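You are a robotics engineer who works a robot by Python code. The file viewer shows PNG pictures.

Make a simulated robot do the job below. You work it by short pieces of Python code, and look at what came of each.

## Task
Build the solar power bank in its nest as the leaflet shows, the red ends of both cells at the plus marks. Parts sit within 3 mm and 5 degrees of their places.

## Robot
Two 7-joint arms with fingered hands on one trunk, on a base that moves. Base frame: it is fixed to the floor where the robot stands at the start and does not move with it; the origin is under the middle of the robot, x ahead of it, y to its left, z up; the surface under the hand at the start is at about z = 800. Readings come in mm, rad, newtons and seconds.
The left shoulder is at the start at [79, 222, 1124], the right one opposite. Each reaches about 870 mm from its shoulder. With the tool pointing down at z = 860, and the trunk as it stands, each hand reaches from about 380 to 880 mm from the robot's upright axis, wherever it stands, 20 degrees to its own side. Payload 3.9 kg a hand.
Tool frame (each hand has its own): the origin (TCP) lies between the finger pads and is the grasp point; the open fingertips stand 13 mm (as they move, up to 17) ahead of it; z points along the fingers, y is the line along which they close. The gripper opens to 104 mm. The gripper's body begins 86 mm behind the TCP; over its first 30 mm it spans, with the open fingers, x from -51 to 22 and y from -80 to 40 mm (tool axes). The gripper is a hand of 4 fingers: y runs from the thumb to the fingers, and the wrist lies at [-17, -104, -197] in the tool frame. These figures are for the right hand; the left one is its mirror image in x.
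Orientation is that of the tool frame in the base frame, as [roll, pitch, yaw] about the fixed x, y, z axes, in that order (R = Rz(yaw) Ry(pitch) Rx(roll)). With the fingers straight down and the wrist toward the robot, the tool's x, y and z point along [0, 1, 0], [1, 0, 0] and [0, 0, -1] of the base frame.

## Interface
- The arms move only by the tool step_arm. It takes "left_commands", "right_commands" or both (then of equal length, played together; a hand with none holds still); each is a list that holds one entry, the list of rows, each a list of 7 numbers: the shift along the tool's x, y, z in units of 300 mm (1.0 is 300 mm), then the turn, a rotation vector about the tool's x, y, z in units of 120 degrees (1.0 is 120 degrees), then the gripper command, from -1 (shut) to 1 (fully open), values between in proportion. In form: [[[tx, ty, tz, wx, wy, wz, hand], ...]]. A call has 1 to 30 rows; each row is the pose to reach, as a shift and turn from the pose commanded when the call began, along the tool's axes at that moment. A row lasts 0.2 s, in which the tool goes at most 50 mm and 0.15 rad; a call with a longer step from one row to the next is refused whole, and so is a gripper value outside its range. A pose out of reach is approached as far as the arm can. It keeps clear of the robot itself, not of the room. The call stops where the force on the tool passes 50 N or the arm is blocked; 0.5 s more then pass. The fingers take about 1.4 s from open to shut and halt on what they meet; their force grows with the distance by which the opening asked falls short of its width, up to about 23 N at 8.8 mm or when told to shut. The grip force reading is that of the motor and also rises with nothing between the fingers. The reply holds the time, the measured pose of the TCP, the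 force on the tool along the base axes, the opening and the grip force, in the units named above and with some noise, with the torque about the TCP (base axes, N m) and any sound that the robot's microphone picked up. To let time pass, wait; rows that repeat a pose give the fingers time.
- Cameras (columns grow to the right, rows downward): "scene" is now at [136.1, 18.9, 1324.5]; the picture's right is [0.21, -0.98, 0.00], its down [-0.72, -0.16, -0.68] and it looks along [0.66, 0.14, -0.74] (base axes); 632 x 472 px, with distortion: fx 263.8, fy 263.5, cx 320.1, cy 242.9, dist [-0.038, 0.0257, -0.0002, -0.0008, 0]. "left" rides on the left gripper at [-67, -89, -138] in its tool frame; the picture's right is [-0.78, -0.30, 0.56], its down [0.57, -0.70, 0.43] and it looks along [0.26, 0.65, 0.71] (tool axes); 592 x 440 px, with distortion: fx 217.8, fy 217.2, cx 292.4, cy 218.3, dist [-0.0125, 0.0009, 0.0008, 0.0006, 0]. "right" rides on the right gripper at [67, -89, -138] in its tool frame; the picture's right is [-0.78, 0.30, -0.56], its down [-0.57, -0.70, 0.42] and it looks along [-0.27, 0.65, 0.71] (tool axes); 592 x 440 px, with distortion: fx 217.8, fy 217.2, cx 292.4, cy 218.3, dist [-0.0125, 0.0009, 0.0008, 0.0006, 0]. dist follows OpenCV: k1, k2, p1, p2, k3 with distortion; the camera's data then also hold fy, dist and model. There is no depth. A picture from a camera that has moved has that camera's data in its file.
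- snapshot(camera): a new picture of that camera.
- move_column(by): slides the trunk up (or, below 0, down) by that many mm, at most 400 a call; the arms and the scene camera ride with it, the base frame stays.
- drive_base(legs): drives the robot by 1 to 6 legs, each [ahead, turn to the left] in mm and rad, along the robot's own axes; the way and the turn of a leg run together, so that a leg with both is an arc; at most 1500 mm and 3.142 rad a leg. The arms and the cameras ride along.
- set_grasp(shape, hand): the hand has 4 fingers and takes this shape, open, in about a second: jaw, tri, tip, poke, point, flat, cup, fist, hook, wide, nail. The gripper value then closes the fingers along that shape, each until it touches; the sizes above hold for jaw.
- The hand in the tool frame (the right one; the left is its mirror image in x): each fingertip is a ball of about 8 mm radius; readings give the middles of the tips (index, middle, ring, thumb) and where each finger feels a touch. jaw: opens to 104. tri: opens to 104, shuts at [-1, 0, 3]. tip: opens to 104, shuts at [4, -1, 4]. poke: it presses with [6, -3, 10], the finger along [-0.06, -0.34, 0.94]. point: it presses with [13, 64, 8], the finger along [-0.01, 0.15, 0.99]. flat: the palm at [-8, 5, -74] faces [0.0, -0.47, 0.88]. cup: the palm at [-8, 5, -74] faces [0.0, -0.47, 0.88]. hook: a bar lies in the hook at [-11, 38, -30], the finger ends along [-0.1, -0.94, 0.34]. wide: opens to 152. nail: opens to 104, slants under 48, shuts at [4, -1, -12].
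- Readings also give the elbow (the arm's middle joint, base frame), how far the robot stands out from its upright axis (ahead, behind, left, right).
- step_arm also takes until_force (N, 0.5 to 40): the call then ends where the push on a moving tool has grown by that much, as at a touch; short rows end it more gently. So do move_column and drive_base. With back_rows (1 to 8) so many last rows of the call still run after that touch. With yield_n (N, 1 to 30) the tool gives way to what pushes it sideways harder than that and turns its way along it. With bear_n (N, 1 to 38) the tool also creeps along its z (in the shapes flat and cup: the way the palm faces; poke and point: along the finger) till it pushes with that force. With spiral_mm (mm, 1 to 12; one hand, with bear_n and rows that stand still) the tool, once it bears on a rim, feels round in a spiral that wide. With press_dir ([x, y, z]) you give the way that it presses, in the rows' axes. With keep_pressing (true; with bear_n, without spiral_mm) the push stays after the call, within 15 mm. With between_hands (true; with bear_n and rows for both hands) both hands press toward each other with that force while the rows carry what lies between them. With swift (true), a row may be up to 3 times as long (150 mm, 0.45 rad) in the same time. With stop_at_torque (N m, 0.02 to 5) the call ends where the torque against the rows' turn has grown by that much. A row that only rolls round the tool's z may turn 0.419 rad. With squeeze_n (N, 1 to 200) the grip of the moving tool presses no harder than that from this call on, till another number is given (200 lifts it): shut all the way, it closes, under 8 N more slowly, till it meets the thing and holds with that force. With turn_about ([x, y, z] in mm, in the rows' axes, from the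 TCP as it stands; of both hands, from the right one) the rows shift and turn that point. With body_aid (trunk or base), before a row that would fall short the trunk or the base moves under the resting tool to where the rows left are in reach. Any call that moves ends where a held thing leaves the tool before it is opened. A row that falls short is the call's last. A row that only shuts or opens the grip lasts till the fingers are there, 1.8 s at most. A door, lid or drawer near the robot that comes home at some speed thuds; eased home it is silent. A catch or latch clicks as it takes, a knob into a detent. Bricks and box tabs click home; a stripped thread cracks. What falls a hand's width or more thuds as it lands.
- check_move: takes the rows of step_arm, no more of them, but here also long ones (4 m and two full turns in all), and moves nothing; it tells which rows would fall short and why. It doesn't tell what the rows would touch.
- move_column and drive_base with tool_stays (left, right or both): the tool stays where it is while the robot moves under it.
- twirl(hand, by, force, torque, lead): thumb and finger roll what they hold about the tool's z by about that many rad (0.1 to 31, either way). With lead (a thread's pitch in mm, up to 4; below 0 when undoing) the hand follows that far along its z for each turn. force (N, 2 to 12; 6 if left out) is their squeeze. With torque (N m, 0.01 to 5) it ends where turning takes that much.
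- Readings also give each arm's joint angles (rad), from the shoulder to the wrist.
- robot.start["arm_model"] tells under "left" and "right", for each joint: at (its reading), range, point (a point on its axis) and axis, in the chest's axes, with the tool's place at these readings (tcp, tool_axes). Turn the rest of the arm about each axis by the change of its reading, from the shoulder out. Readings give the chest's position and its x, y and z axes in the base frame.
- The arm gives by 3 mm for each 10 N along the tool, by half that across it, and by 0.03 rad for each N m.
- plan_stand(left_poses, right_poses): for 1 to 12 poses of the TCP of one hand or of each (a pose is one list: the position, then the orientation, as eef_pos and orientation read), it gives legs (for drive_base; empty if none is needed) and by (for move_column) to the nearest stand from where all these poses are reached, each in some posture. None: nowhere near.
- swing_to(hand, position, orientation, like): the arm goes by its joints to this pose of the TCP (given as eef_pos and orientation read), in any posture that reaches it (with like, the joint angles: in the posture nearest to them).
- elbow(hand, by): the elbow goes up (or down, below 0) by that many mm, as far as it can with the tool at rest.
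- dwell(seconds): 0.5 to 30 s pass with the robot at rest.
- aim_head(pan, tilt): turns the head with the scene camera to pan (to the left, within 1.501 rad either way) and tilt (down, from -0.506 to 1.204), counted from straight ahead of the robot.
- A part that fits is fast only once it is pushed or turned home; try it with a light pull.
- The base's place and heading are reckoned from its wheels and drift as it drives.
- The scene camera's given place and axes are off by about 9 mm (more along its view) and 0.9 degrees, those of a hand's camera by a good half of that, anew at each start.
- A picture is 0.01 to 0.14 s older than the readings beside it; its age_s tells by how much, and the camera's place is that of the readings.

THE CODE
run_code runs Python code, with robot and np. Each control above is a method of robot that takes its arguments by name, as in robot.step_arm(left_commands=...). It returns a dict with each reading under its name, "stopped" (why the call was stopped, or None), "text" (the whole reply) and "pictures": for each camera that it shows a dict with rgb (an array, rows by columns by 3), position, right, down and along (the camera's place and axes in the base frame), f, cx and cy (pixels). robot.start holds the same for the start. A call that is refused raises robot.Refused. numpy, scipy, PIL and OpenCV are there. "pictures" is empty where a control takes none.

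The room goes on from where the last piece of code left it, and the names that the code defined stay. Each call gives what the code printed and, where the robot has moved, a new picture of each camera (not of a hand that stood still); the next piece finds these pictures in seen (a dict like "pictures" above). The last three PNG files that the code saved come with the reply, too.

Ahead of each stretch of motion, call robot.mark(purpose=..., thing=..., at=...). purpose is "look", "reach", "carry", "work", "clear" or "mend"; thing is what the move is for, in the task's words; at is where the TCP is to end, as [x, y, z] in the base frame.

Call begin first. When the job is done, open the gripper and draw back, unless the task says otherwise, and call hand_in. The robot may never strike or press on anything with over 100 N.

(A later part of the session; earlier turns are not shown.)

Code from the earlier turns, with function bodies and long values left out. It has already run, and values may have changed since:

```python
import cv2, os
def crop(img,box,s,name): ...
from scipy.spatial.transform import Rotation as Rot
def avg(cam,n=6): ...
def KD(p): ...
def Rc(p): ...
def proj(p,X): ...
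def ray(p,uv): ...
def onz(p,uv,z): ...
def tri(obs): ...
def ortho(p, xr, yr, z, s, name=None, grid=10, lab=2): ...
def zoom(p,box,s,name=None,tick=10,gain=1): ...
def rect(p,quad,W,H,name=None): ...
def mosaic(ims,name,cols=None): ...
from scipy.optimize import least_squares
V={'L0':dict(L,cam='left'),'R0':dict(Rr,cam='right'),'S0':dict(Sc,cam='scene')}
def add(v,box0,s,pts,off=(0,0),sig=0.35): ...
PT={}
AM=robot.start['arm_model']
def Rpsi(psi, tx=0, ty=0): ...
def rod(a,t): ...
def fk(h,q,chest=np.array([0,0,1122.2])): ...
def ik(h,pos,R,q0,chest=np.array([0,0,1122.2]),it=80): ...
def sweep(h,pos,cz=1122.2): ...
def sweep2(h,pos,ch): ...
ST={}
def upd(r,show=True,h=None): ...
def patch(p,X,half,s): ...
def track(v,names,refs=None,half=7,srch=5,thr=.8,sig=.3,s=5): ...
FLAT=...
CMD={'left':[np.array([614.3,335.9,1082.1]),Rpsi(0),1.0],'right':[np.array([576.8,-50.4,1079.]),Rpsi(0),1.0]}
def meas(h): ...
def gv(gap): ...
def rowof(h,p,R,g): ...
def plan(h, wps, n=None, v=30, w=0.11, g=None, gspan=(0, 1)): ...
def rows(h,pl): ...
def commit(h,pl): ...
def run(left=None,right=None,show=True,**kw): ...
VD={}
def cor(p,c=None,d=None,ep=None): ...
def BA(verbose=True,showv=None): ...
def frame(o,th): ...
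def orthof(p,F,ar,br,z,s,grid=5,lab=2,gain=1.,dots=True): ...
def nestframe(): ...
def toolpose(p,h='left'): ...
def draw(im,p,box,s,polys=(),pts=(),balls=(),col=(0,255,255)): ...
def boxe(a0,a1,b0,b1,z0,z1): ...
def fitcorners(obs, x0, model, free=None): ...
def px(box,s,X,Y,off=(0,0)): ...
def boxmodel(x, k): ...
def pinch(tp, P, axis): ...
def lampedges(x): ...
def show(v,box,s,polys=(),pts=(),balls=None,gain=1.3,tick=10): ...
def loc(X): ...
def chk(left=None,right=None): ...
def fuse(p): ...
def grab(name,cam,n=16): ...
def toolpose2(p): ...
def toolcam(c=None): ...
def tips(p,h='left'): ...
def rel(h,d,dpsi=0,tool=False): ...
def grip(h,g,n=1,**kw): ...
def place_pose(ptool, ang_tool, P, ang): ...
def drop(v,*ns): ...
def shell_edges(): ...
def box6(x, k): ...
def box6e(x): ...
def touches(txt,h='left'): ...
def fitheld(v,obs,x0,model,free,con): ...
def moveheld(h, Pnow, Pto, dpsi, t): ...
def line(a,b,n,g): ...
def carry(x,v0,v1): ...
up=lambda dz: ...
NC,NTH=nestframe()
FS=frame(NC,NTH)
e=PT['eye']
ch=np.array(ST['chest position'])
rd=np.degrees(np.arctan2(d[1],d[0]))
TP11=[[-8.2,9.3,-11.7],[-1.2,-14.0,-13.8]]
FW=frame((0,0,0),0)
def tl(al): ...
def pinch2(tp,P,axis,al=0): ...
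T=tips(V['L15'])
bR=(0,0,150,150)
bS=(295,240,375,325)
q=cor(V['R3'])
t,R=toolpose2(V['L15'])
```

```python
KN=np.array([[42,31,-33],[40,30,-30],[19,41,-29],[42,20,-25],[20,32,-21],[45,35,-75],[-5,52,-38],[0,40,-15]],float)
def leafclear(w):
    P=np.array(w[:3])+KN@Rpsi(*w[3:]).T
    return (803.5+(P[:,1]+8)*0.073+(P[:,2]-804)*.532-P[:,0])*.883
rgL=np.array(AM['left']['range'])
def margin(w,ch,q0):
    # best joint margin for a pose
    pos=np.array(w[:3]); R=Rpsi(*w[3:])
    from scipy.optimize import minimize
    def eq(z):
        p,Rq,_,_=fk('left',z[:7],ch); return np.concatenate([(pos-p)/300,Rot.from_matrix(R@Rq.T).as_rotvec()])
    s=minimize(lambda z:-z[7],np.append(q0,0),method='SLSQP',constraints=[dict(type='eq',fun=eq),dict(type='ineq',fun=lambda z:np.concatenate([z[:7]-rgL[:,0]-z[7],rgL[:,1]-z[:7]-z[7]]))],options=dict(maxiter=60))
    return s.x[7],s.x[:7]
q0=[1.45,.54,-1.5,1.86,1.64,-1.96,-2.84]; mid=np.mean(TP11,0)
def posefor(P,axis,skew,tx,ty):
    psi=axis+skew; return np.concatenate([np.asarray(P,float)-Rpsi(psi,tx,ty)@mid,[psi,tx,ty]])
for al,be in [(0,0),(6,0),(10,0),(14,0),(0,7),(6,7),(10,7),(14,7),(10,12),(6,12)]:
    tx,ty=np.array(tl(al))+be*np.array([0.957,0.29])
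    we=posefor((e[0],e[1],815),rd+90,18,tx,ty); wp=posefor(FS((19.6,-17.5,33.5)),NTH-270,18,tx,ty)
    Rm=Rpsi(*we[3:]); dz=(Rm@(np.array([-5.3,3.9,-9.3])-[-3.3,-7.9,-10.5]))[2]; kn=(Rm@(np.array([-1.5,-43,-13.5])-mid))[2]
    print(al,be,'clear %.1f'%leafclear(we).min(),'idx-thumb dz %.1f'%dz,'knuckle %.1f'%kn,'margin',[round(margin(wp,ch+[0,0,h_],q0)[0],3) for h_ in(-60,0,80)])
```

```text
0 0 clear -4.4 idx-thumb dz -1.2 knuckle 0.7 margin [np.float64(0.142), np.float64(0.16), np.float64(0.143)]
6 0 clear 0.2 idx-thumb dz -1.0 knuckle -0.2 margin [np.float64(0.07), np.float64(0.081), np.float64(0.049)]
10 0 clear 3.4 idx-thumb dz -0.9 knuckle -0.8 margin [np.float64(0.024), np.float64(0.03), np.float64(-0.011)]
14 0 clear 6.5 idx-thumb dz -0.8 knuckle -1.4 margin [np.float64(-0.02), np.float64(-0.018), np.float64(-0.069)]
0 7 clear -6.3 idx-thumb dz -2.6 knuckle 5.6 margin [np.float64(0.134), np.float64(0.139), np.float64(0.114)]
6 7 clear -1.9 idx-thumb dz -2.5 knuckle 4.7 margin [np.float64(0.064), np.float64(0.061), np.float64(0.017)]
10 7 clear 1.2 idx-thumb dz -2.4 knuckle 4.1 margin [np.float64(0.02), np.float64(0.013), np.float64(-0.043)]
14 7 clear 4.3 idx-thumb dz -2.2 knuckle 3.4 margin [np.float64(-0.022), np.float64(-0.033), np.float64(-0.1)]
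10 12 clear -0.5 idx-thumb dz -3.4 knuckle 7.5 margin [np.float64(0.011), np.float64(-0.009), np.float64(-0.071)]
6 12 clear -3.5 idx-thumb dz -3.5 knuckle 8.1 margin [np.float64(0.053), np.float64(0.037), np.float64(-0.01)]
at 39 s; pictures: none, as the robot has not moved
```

```python
for al,be,sk in [(8,-6,18),(10,-6,18),(12,-6,18),(10,-6,21),(12,-6,21),(13,-5,22),(12,-8,20)]:
    tx,ty=np.array(tl(al))+be*np.array([0.957,0.29])
    we=posefor((e[0],e[1],815),rd+90,sk,tx,ty); wp=posefor(FS((19.6,-17.5,33.5)),NTH-270,sk,tx,ty); wq=posefor(FS((19.6,-17.5,21.5)),NTH-270,sk,tx,ty)
    Rm=Rpsi(*we[3:]); dz=(Rm@(np.array([-5.3,3.9,-9.3])-[-3.3,-7.9,-10.5]))[2]; kn=(Rm@(np.array([-1.5,-43,-13.5])-mid))[2]
    m=margin(wp,ch,q0)
    print(al,be,sk,'clear',np.round(leafclear(we)),'dz %.1f'%dz,'knuckle %.1f'%kn,'margin',round(m[0],3),round(margin(wq,ch,q0)[0],3),np.round(m[1],2))
```

```text
8 -6 18 clear [ 4.  4. 11.  4. 10. 25. 26. 15.] dz 0.3 knuckle -4.6 margin 0.059 0.06 [ 1.6   0.44 -1.65  1.68  1.87 -1.95 -2.94]
10 -6 18 clear [ 5.  5. 12.  5. 11. 28. 27. 15.] dz 0.3 knuckle -4.9 margin 0.034 0.034 [ 1.59  0.43 -1.63  1.65  1.87 -1.97 -2.97]
12 -6 18 clear [ 7.  7. 13.  7. 12. 31. 28. 16.] dz 0.4 knuckle -5.2 margin 0.009 0.008 [ 1.57  0.42 -1.61  1.62  1.88 -2.   -2.99]
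10 -6 21 clear [ 6.  5. 11.  6. 10. 29. 26. 14.] dz 0.3 knuckle -4.9 margin 0.057 0.058 [ 1.61  0.43 -1.65  1.63  1.92 -1.95 -2.94]
12 -6 21 clear [ 7.  7. 13.  7. 11. 31. 27. 15.] dz 0.4 knuckle -5.2 margin 0.032 0.032 [ 1.59  0.42 -1.63  1.6   1.93 -1.97 -2.97]
13 -5 22 clear [ 8.  8. 12.  8. 11. 32. 26. 14.] dz 0.2 knuckle -4.7 margin 0.029 0.029 [ 1.58  0.43 -1.61  1.59  1.94 -1.98 -2.97]
12 -8 20 clear [ 8.  7. 14.  8. 12. 32. 29. 16.] dz 0.8 knuckle -6.6 margin 0.022 0.023 [ 1.61  0.39 -1.66  1.58  1.94 -1.98 -2.98]
at 39 s; pictures: none, as the robot has not moved
```

```python
def rows(h,pl):
    out=[]; prev=np.zeros(3)
    for q,g in pl:
        r_=rowof(h,q[:3],Rpsi(*q[3:]),g); v=np.array(r_[3:6]); n=np.linalg.norm(v)
        if n>1e-6:
            v2=v-3*v/n
            if np.linalg.norm(v2-prev)<np.linalg.norm(v-prev): v=v2
        prev=v; r_[3:6]=list(v); out.append(r_)
    return out
al,be,sk=10,-6,20.5
TE=np.array(tl(al))+be*np.array([0.957,0.29])
we=posefor((e[0],e[1],815),rd+90,sk,*TE); wp=posefor(FS((19.6,-17.5,33.5)),NTH-270,sk,*TE); wq=posefor(FS((19.6,-17.5,21.5)),NTH-270,sk,*TE)
print(we,wp)
up=lambda w,dz,dx=0:np.array(w)+[dx,0,dz,0,0,0]
seq=[up(we,45,-60),up(we,20),we,up(we,20,-5)]+[up(we,45,-30)*(1-k)+up(wp,15)*k for k in np.linspace(0,1,14)]+[wp,wq]
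chk([(q,gv(20)) for q in seq])
```

```text
[775.18987362  -8.5176485  803.50306407 -52.82305529  -8.642        7.83      ] [ 552.26631348   40.378981    832.88761705 -252.11175025   -8.642         7.83      ]
['every row is in reach']
at 39 s; pictures: scene
```

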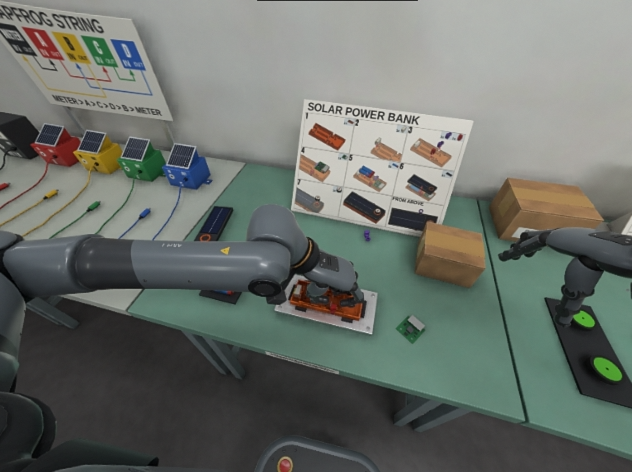

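```python
c=CMD['left'][0]; w=up(we,20)
pl=plan('left',[(c[0]+25,c[1]-4,c[2]+14,-71,-1,1),tuple(up(we,42,-30)+[0,5,0,-2,0,0]),tuple(w)],v=35); print(len(pl))
robot.mark(purpose='reach',thing='purple eyelet',at=list(we[:3]))
r=run(pl)
p=grab('L16','left'); track('L16',FLAT[:12],srch=4); grab('R4','right',16)
xe=[e[0],e[1],817.4,rd,0,0,9.2,11.4,17.5]
mosaic([show('L16',(270,215,340,300),10,box6e(xe),gain=1.5,tick=5),show('L16',(285,235,335,285),13,gain=1.7,balls=[],tick=5)],'a.png')
t,R=toolpose2(V['L16']); bR=(150,20,300,160)
mosaic([draw(zoom(V['R4'],bR,7,gain=1.5),V['R4'],bR,7,pts=t+KN@R.T)],'b.png')
```

```text
10
left t 41.9 pos [775.0, -7.9, 822.9] psi -53.3 z [ 0.191 -0.038 -0.981] F [-0.2, -0.1, 0.1] T [0.02, -0.02, -0.01] gap 20.5 gf 0.1 stop None
   | left joints allow a turn about the tool's z of: [1.222, -2.618]
   meas-cmd left [-0.2  0.6 -0.6] [-0.03  0.42  0.02] tips [-8.8, 16.8, -11.7] [0.1, -18.5, -13.4] q [0.986, 0.668, -1.1, 1.569, 0.92, -0.745, 0.175]
L16
at 42 s; pictures: scene, left, a.png, b.png
```

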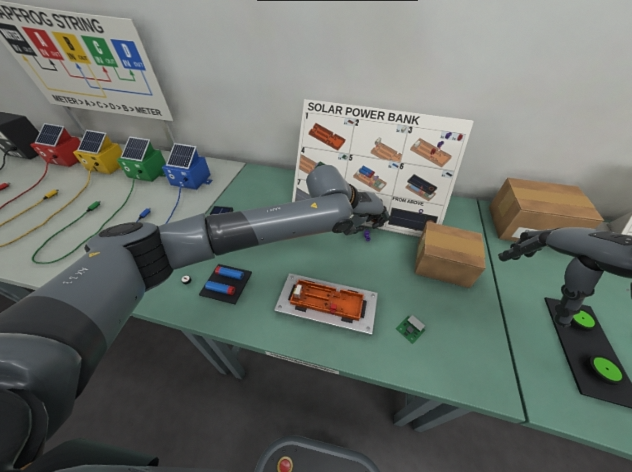

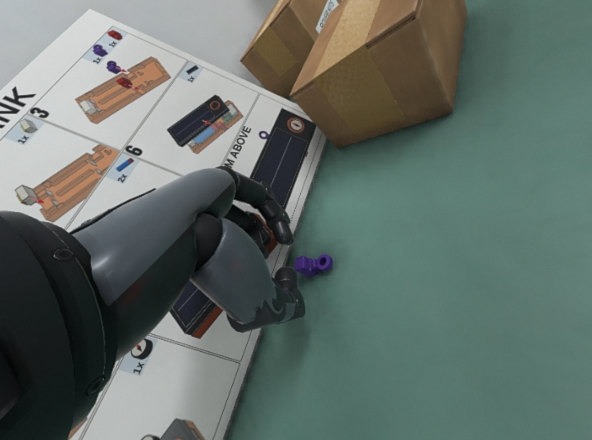

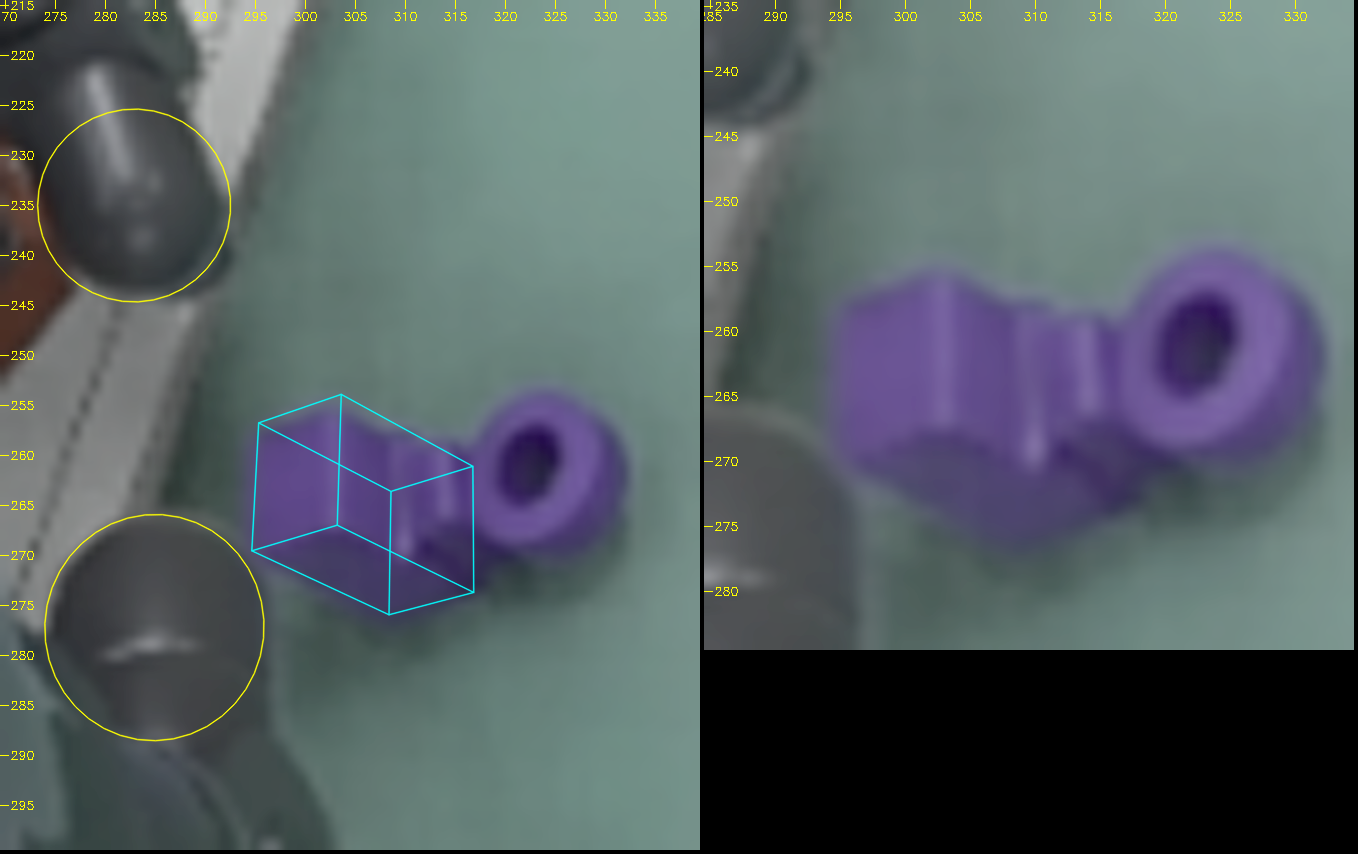

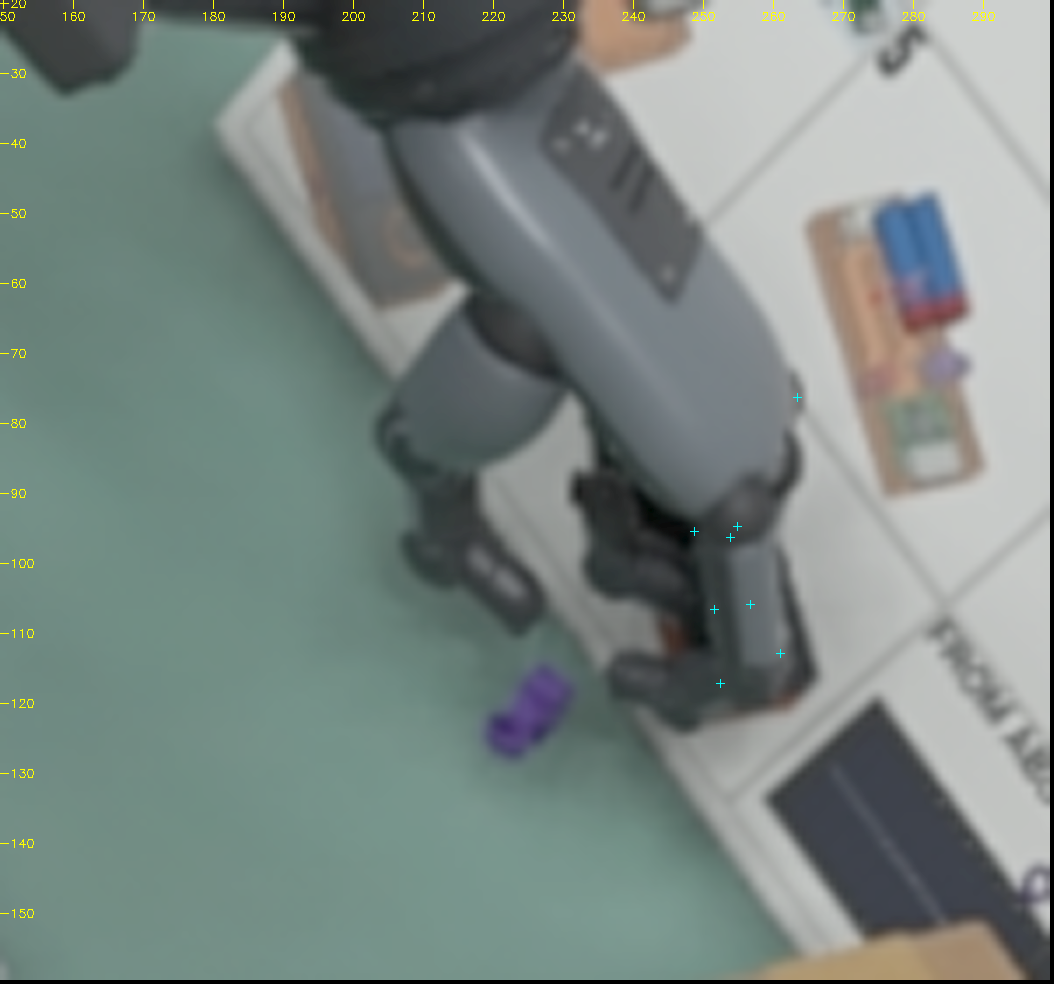

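```python
b16=(285,235)
add('L16',b16,13,dict(eye=(891,362),eyer=(1199,342)),off=(704,0),sig=.4)
nm=BA(False); NC,NTH=nestframe(); FS=frame(NC,NTH); print(VD['L16'],PT['eye'],PT['eyer'])
def eyemodel(x,k):
    if k=='ring': 
        Rm=rod([0,0,1.],np.radians(x[3]))@Rot.from_rotvec(np.radians([x[4],x[5],0])).as_matrix(); return np.array(x[:3])+Rm@np.array([x[9],0,x[10]])
    return box6(x,k)
ob=[('L16',px(b16,13,840,300,(704,0)),(-1,1,1)),('L16',px(b16,13,945,265,(704,0)),(1,1,1)),('L16',px(b16,13,943,430,(704,0)),(1,-1,1)),('L16',px(b16,13,838,462,(704,0)),(-1,-1,1)),('L16',px(b16,13,1020,550,(704,0)),(-1,-1,0)),('L16',px(b16,13,1199,342,(704,0)),'ring')]
e=PT['eye']; d=PT['eyer']-e; print(np.degrees(np.arctan2(d[1],d[0])),np.linalg.norm(d[:2]),d[2])
xe=fitcorners(ob,[e[0],e[1],817.4,rd,0,0,9.2,11.4,17.5,np.linalg.norm(d[:2]),d[2]],eyemodel,[0,1,3,8])
t,R=toolpose2(V['L16']); print(t-CMD['left'][0],xe[:3]-(t+R@mid))
mosaic([orthof(V['L16'],FW,(760,850),(-90,70),803,5,grid=10)],'a.png')
zoom(V['L16'],(0,0,330,230),4,'b.png',tick=0)
```

```text
[-0.04199837 -0.17853593 -0.01193338 -0.00012339  0.00004051 -0.0001431 ] [767.71029246  -8.84644584 817.25395368] [751.27176566 -13.77441727 808.37845119]
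-163.31222524116845 17.161295570878693 -8.875502487865333
fit [ 767.62   -8.67  817.4  -162.65    0.      0.      9.2    11.4    18.22   17.16   -8.88] res [ 0.1 -0.1  0.3 -0.3  0.1  0.1 -0.3  0.3 -0.1  0.1 -0.2 -0.1]
[ 0.04051839  0.90489383 -1.27528557] [ -0.07890969  -0.53942014 -16.3693738 ]
at 42 s; pictures: a.png, b.png
```

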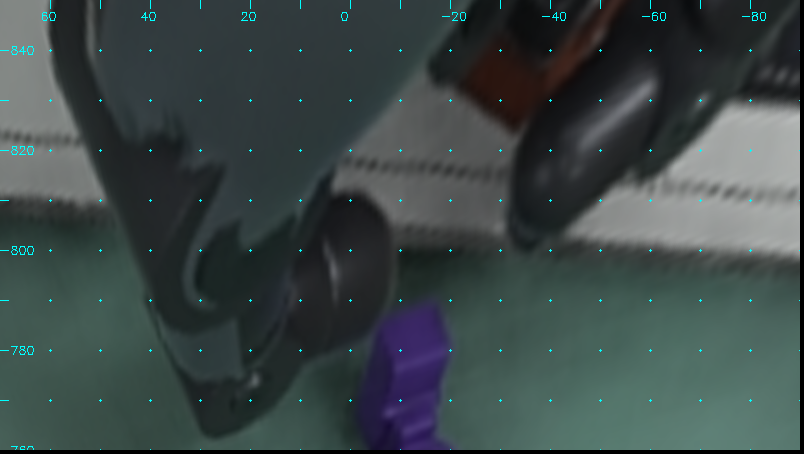

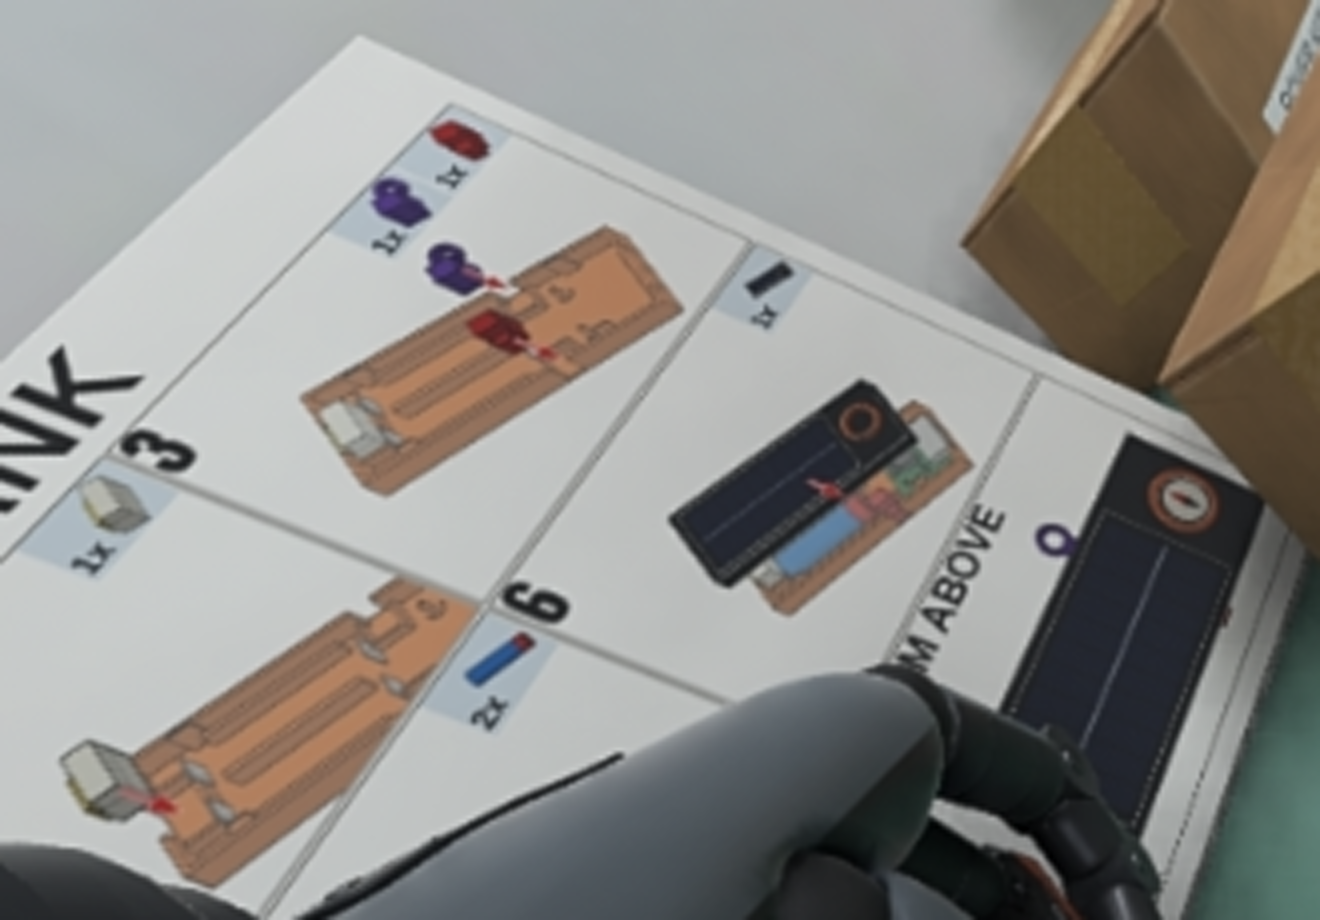

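```python
w=rel('left',[-0.1,-0.5,-18.6],dpsi=0.3)
r=run(plan('left',[w],n=4),until_force=2.5)
if not r['stopped']:
    r=grip('left',-1,squeeze_n=7)
    p=grab('L17','left')
    mosaic([show('L17',(265,220,325,290),10,box6e(xe),gain=1.5,tick=5),show('L17',(270,235,325,285),14,gain=1.9,balls=[],tick=5)],'a.png')
```

```text
left t 43.2 pos [774.8, -8.5, 803.5] psi -53.3 z [ 0.191 -0.038 -0.981] F [-0.3, 0.2, 0.5] T [-0.04, 0.03, 0.01] gap 20.5 gf 0.0 stop None
   | left joints allow a turn about the tool's z of: [1.222, -2.443]
   meas-cmd left [-0.3  0.5 -1.4] [-0.03  0.42 -0.28] tips [-8.8, 16.8, -11.7] [0.1, -18.5, -13.4] q [0.963, 0.648, -1.114, 1.538, 0.895, -0.714, 0.169]
left t 44.3 pos [775.0, -8.2, 803.8] psi -53.3 z [ 0.193 -0.035 -0.981] F [0.1, 0.3, -0.9] T [-0.04, 0.0, 0.01] gap 8.5 gf 6.6 stop None
   | left_mean force: [0.18, 0.18, 0.29] | left_touch: [[-4.5, 2.7, -9.9], -, -, [-3.5, -8.8, -10.8]] | right_mean force: [-0.07, 0.02, 0.02] | left joints allow a turn about the tool's z of: [1.222, -2.443]
   meas-cmd left [-0.1  0.8 -1.1] [ 0.12  0.32 -0.22] tips [-7.7, 9.5, -11.4] [0.0, -14.9, -13.6] q [0.963, 0.648, -1.114, 1.538, 0.895, -0.714, 0.169]
at 44 s; pictures: scene, left, a.png
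```

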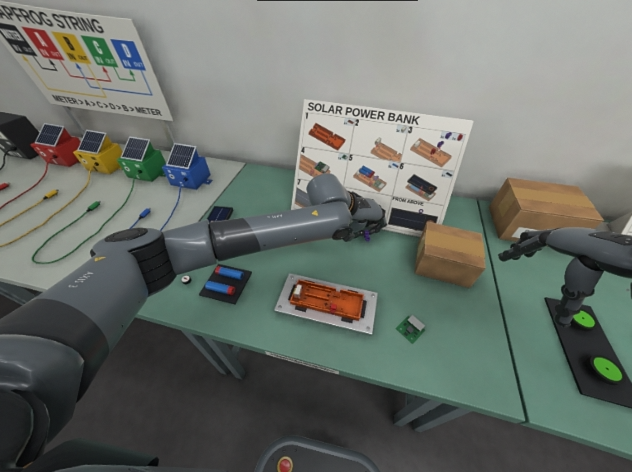

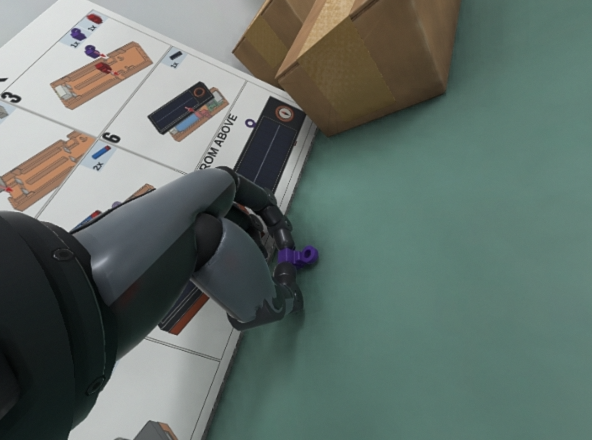

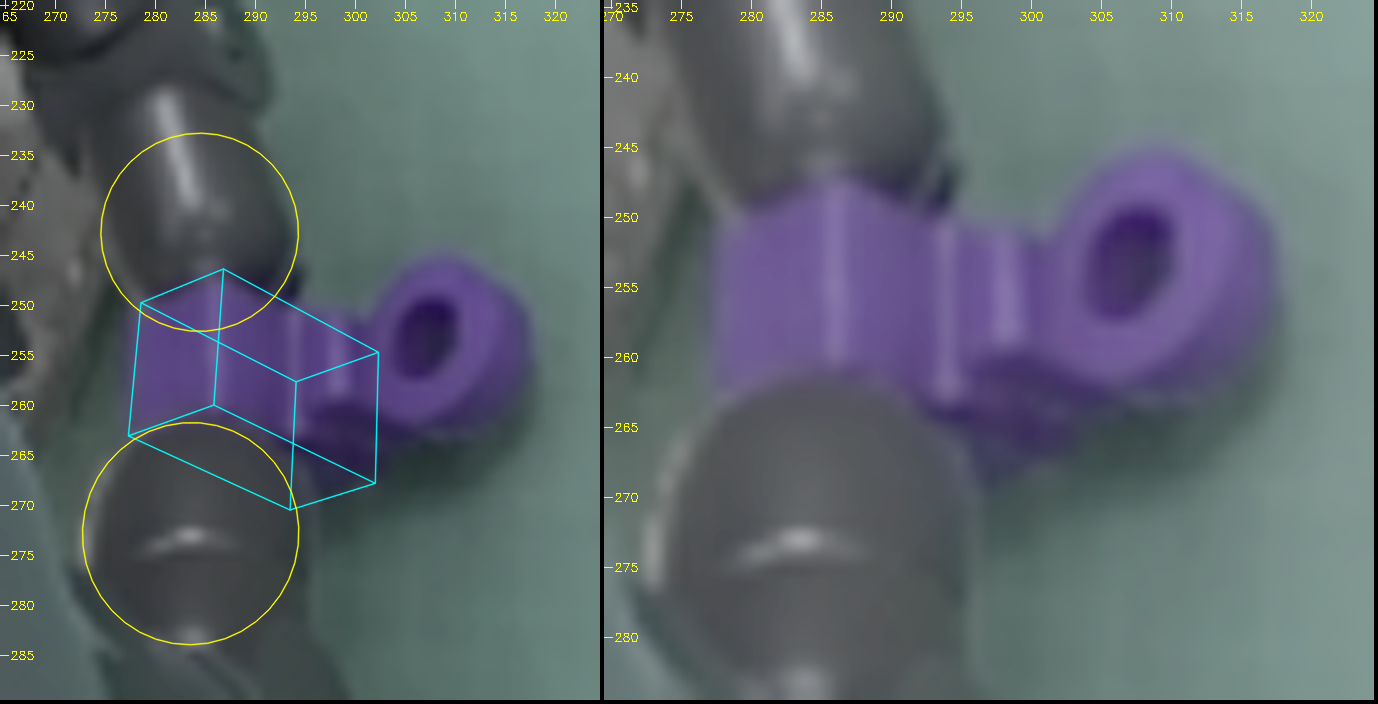

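```python
b17=(270,235); o=(604,0)
ob=[('L17',px(b17,14,716,226,o),(-1,1,1)),('L17',px(b17,14,840,175,o),(1,1,1)),('L17',px(b17,14,838,370,o),(1,-1,1)),('L17',px(b17,14,1130,263,o),'ring'),('L17',px(b17,14,985,492,o),(-1,-1,0))]
x17=fitheld('L17',ob,list(xe[:8])+[17.5]+list(xe[9:]),eyemodel,[0,1,2,3,4,5],lambda x,c:[(x[2]-817.4)/.6,x[4]/2,x[5]/2])
def partR(x): return rod([0,0,1.],np.radians(x[3]))@Rot.from_rotvec(np.radians([x[4],x[5],0])).as_matrix()
def inhand(x,v):
    t,R=toolpose2(V[v]); return R.T@(np.array(x[:3])-t),R.T@partR(x)
def fromhand(x,ih,v):
    t,R=toolpose2(V[v]); y=np.array(x,float); y[:3]=t+R@ih[0]; M=R@ih[1]
    s=least_squares(lambda z:Rot.from_matrix(partR([0,0,0,*z]).T@M).as_rotvec(),[np.degrees(np.arctan2(M[1,0],M[0,0])),0,0]); y[3:6]=s.x; return y
def carry(x,v0,v1): return fromhand(x,inhand(x,v0),v1)
def towp(pos,R,psi0):
    s=least_squares(lambda z:Rot.from_matrix(Rpsi(*z).T@R).as_rotvec(),[psi0,0,0]); return np.concatenate([pos,s.x])
def handfor(ih,P,ang,psi0,tilt=(0,0)):
    R=partR([0,0,0,ang,*tilt])@ih[1].T; return towp(np.asarray(P)-R@ih[0],R,psi0)
ih=inhand(x17,'L17')
wp=handfor(ih,FS((19.3,-17.5,36.3)),NTH,-252); print(wp,margin(wp,ch,q0))
mosaic([show('L17',(270,235,325,285),14,box6e(x17),pts=[eyemodel(x17,'ring')],gain=1.9,balls=[],tick=5)],'a.png')
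c=np.array(rel('left',[0,0,0]))
k=lambda f,z: np.concatenate([(c[:2]*(1-f)+wp[:2]*f),[z],c[3:]*(1-f)+wp[3:]*f])
pl=plan('left',[tuple(c+[-8,0,16,0,0,0]),tuple(c+[-40,4,38,-18,0,0]),tuple(k(.55,852)),tuple(k(.93,849)),tuple(wp)],n=30,w=.14)
Q=np.array([q for q,_ in pl]); print(np.round(np.abs(np.diff(Q[:,3])).max(),1),np.round(np.linalg.norm(np.diff(Q[:,:3],axis=0),axis=1).max(),1),min(leafclear(q).min() for q in Q))
chk(pl)
```

```text
fit [ 765.69   -7.38  818.28 -163.82    4.61   -5.32    9.2    11.4    17.5    17.16   -8.88] res [ 4.9  0.3  0.5  0.6  0.   2.  -1.1 -2.7 -3.9  0.1  1.5  2.3 -2.7] in tool [ -4.8   -3.71 -16.35]
[ 549.53862262   40.74746692  832.92085454 -252.22805745   -5.87429445   14.26032564] (np.float64(-0.007171211827817932), array([ 1.4938509 ,  0.47047561, -1.52488276,  1.62178138,  1.88415265, -2.01430121, -3.00914121]))
9.6 18.6 10.871657240169403
['every row is in reach']
at 44 s; pictures: scene, a.png
```

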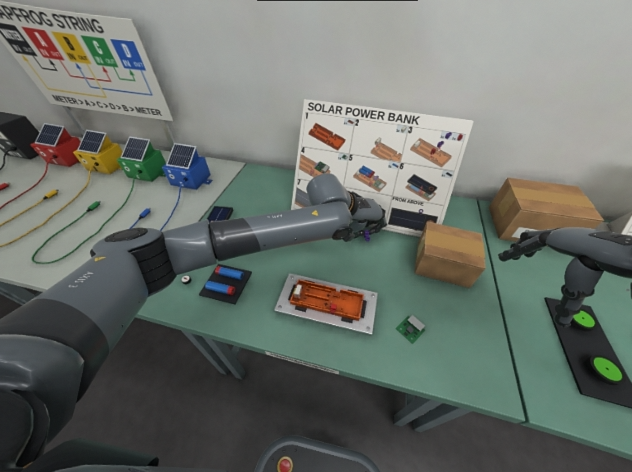

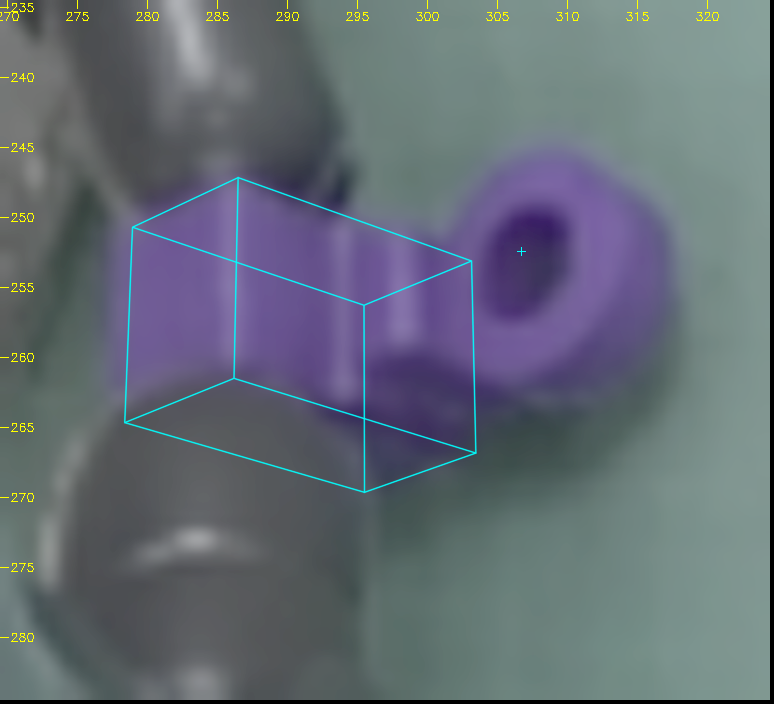

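```python
from scipy.ndimage import distance_transform_edt, map_coordinates, gaussian_filter
def rays(q,uv):
    K,D=KD(q); n=cv2.undistortPoints(uv.reshape(-1,1,2).astype(float),K,D).reshape(-1,2)
    d=np.c_[n,np.ones(len(n))]@Rc(q); return d/np.linalg.norm(d,axis=1)[:,None]
def cast(prims,o,d):
    best=np.full(len(d),np.inf)
    for pr in prims:
        if pr[0]=='box':
            lo,hi=np.array(pr[1]),np.array(pr[2]); t1=(lo-o)/d; t2=(hi-o)/d
            tn=np.minimum(t1,t2).max(1); tf=np.maximum(t1,t2).min(1)
        else:
            _,ax,cen,rad,l0,l1=pr; oth=[i for i in range(3) if i!=ax]
            oo=o[oth]-np.array(cen); dd=d[:,oth]; A=(dd**2).sum(1); B_=dd@oo; C=oo@oo-rad**2; disc=B_**2-A*C; sq=np.sqrt(np.maximum(disc,0))
            t1=(l0-o[ax])/d[:,ax]; t2=(l1-o[ax])/d[:,ax]
            tn=np.maximum((-B_-sq)/A,np.minimum(t1,t2)); tf=np.where(disc>0,np.minimum((-B_+sq)/A,np.maximum(t1,t2)),-1)
        best=np.where((tf>tn)&(tn>0),np.minimum(best,tn),best)
    return best
def template(v,x,prims,box,dil=1.5):
    q=cor(V[v]); U=np.stack(np.meshgrid(np.arange(box[0],box[2]),np.arange(box[1],box[3])),-1); sh=U.shape[:2]; U=U.reshape(-1,2)
    Rp=partR(x); d=rays(q,U)@Rp; o=Rp.T@(q['position']-x[:3]); tt=cast(prims,o,d).reshape(sh)
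    dist,ind=distance_transform_edt(~np.isfinite(tt),return_indices=True); tt=tt[ind[0],ind[1]].ravel(); m=(dist<=dil).ravel()
    return (o+d*tt[:,None])[m],U[m]
def fmask(v,U,rad=(9.5,11.5)):
    T=proj(toolcam(),np.array(V[v]['st']['left_fingertips'])[[0,3]])
    return np.linalg.norm(U-T[1],axis=1)>rad[1]+1
def match(v0,x0,v1,x1,prims,box,free,con,mask=None,feat=None):
    P,U=template(v0,x0,prims,box); q=cor(V[v1]); x1=np.array(x1,float)
    m=fmask(v0,U)&fmask(v1,proj(q,x1[:3]+P@partR(x1).T))
    if mask: m&=mask(P)
    P,U=P[m],U[m]; t,R=toolpose2(V[v1])
    for sg in (1.5,.8):
        f_=feat or (lambda I:I)
        I0=f_(gaussian_filter(V[v0]['rgb'].astype(float),(sg,sg,0)))[U[:,1],U[:,0]]; I1=f_(gaussian_filter(V[v1]['rgb'].astype(float),(sg,sg,0)))
        def f(y):
            x=x1.copy(); x[free]=y; uv=proj(q,x[:3]+P@partR(x).T)
            S=np.stack([map_coordinates(I1[...,c],[uv[:,1],uv[:,0]],order=1) for c in range(I1.shape[2])],1)
            res=[]
            for c in range(S.shape[1]):
                A=np.c_[S[:,c],np.ones(len(S))]; res.append(A@np.linalg.lstsq(A,I0[:,c],rcond=None)[0]-I0[:,c])
            return np.concatenate([np.concatenate(res)/12,np.atleast_1d(con(x,R.T@(x[:3]-t)))])
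        s=least_squares(f,x1[free],diff_step=None,loss='soft_l1',x_scale=1.); x1[free]=s.x
    print('match',np.round(x1[:6],2),'rms %.1f'%(12*np.sqrt(np.mean(s.fun**2))),'n',len(P),'in tool',np.round(R.T@(x1[:3]-t),2)); return x1
EYE=[('box',(-4.6,-5.7,-7.5),(4.6,5.7,0)),('box',(-4.6,-5.7,-17.5),(6.6,5.7,-7.5)),('box',(6.6,-4,-17.5),(10.5,4,-7.5)),('cyl',2,(17.2,0),7,-14.5,-8.9)]
xe[8]=17.5
msk=lambda P:~((P[:,1]>4.5)&(P[:,0]<7))
for pr_ in (2,6):
    x17=match('L16',xe,'L17',xe,EYE,(285,240,345,290),[0,1,2,3,4,5],lambda x,c:[(x[2]-817.4)/.5,x[4]/pr_,x[5]/pr_],mask=msk)
def eye_edges(x):
    Rp=partR(x); th=np.linspace(0,2*np.pi,25)
    E=boxe(-4.6,4.6,-5.7,5.7,-7.5,0)[:1]+boxe(-4.6,6.6,-5.7,5.7,-17.5,-7.5)+boxe(6.6,10.5,-4,4,-17.5,-7.5)[:1]+[np.c_[17.2+r_*np.cos(th),r_*np.sin(th),np.full(25,-8.9)] for r_ in(3.6,7)]
    return [x[:3]+np.array(e_)@Rp.T for e_ in E]
mosaic([show('L16',(285,240,335,285),13,eye_edges(xe),gain=1.7,balls=[],tick=5),show('L17',(270,235,320,280),13,eye_edges(x17),gain=1.9,balls=[],tick=5)],'a.png')
```

```text
match [ 766.36   -8.05  818.16 -160.85   -0.02    1.81] rms 4.6 n 651 in tool [ -4.7   -2.81 -16.08]
match [ 766.47   -8.08  818.06 -160.7    -0.03    2.06] rms 4.6 n 651 in tool [ -4.64  -2.73 -15.97]
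at 44 s; pictures: a.png
```

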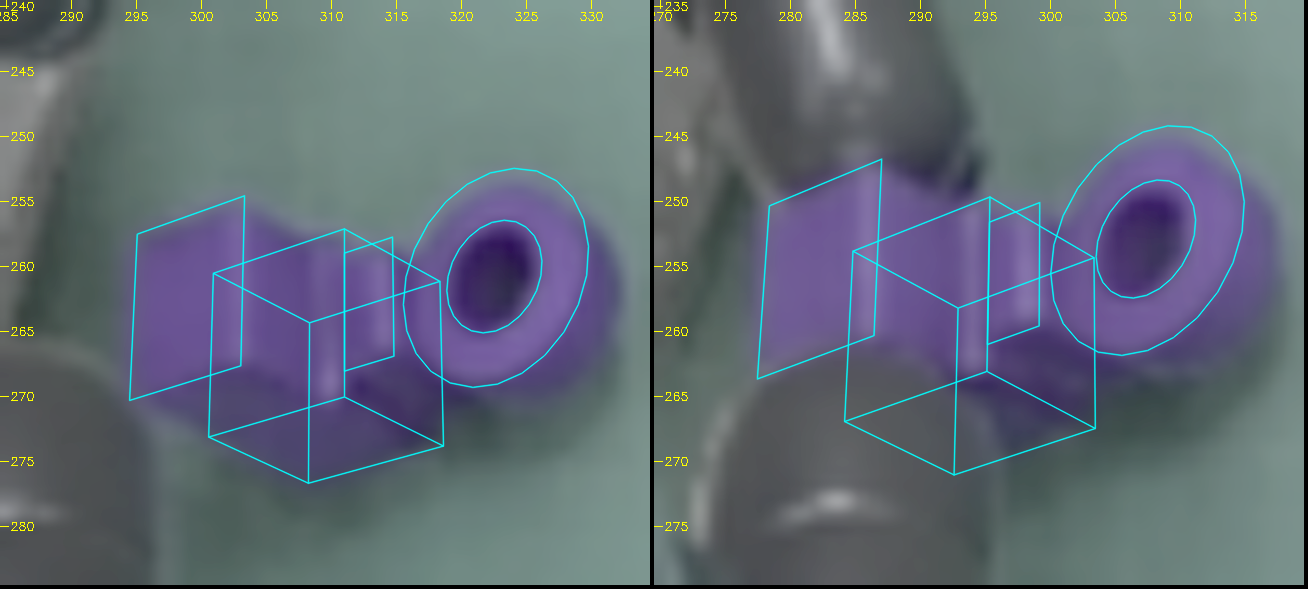

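```python
x17[5]=1.5; ih=inhand(x17,'L17')
wp=handfor(ih,FS((19.3,-17.5,36.3)),NTH,-252); print(wp,margin(wp,ch,q0)[0])
def trap(n,i0,i1,ramp=2.5):
    k=np.arange(n)+.5; v=np.clip(np.minimum(k-i0,i1-k)/ramp,0,1); return np.cumsum(v)/v.sum()
def arc(h,wp,n,ztop,rise=5,fall=5,xy=(1,None),rot=(1,None),g=None):
    c=np.array(rel(h,[0,0,0])); wp=np.array(list(wp)+[0]*(6-len(wp)),float)
    a=trap(n,xy[0],xy[1] or n-1,3)[:,None]; b=trap(n,rot[0],rot[1] or n-.5)[:,None]
    z=c[2]+(ztop-c[2])*trap(n,0,rise,1.5)+(wp[2]-ztop)*trap(n,n-fall,n,1.5)
    Q=np.hstack([c[:2]+(wp[:2]-c[:2])*a,z[:,None],c[3:]+(wp[3:]-c[3:])*b]); g=CMD[h][2] if g is None else g
    Q0=np.vstack([c,Q]); print('max step mm %.0f deg %.1f'%(np.linalg.norm(np.diff(Q0[:,:3],axis=0),axis=1).max(),max(np.degrees(Rot.from_matrix(Rpsi(*Q0[i,3:]).T@Rpsi(*Q0[i+1,3:])).magnitude()) for i in range(n))))
    return [(q,g) for q in Q]
pl=arc('left',wp,30,848,xy=(0.8,26),rot=(1.5,29.5)); print(min(leafclear(q).min() for q,_ in pl))
if chk(pl):
    robot.mark(purpose='carry',thing='purple eyelet',at=list(wp[:3]-[0,0,12]))
    r=run(pl)
    p=grab('L18','left'); track('L18',FLAT[:12],srch=4)
    x18=carry(x17,'L17','L18')
    mosaic([show('L18',(265,220,330,290),10,eye_edges(x18)+shell_edges(),gain=1.5,tick=5,balls=[]),show('L18',(270,235,320,280),13,gain=1.9,balls=[],tick=5)],'a.png')
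```

```text
[ 551.98753571   41.3612436   832.28128759 -254.62371889   -7.91548748    6.19349983] 0.05795756234607113
max step mm 15 deg 8.0
7.864283392457009
['every row is in reach']
left t 50.8 pos [552.0, 43.0, 831.5] psi 104.9 z [-0.144  0.105 -0.984] F [-0.3, -0.8, 0.0] T [-0.01, 0.02, 0.01] gap 6.6 gf 7.4 stop None
   | left_touch: [[-3.7, 3.1, -8.6], -, -, [-3.2, -8.5, -9.0]] | left joints allow a turn about the tool's z of: [0.0, -3.665]
   meas-cmd left [ 0.   1.6 -0.8] [0.05 0.21 0.03] tips [-7.5, 9.0, -11.6] [-0.3, -14.6, -13.1] q [1.693, 0.422, -1.735, 1.67, 1.944, -1.866, -2.979]
L18 pFL 0.96 (-0.7 1.7); pFR 0.95 (-1.0 0.1); pNR 0.97 (-0.6 -0.5); sFL 0.88 (0.2 0.9); sNR 0.88 (-0.6 0.3)
at 51 s; pictures: scene, left, a.png
```

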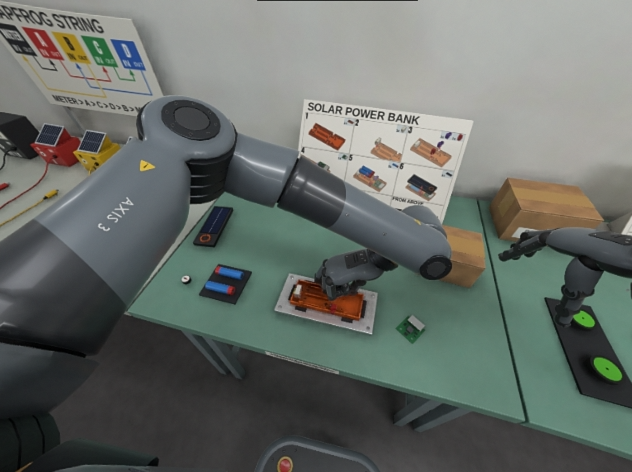

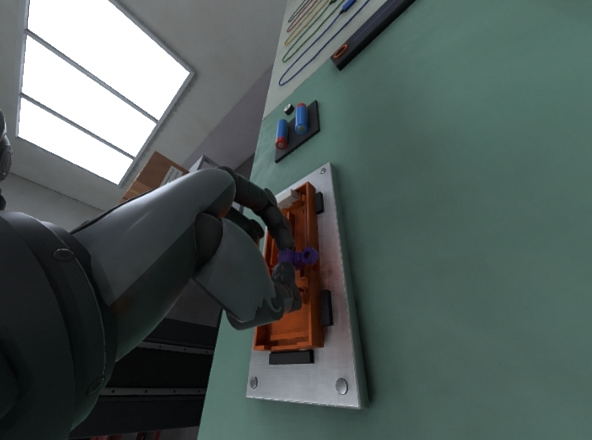

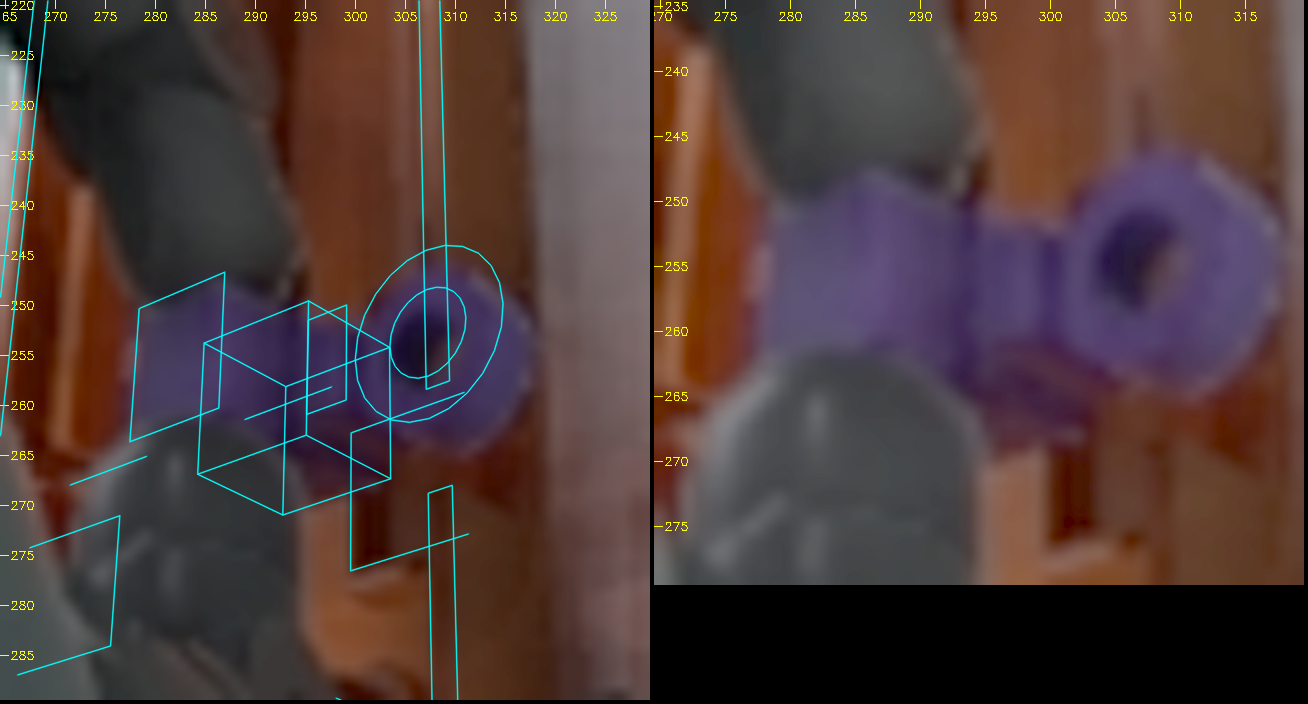

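```python
p=avg('left',40); V['L18']['rgb']=p['rgb']
mosaic([zoom(V['L18'],(238,275,378,418),6,gain=1.9),zoom(V['L18'],(275,155,345,235),7,gain=1.9)],'a.png')
pur=lambda I:(255*(I[...,2]-I[...,1])/(I.sum(-1)+10))[...,None]*2
ims=[]
for v in ['L17','L18']:
    I=V[v]['rgb'].astype(float); a=np.clip(pur(I)[...,0]*2+60,0,255).astype(np.uint8); l=np.clip((I[...,2]/I[245:265,280:312,2].mean())*120,0,255).astype(np.uint8)
    for b in (a,l): ims.append(zoom(dict(rgb=np.dstack([b]*3)),(270,238,322,278),13,tick=5))
mosaic(ims,'b.png',2)
```

```text
at 51 s; pictures: a.png, b.png
```

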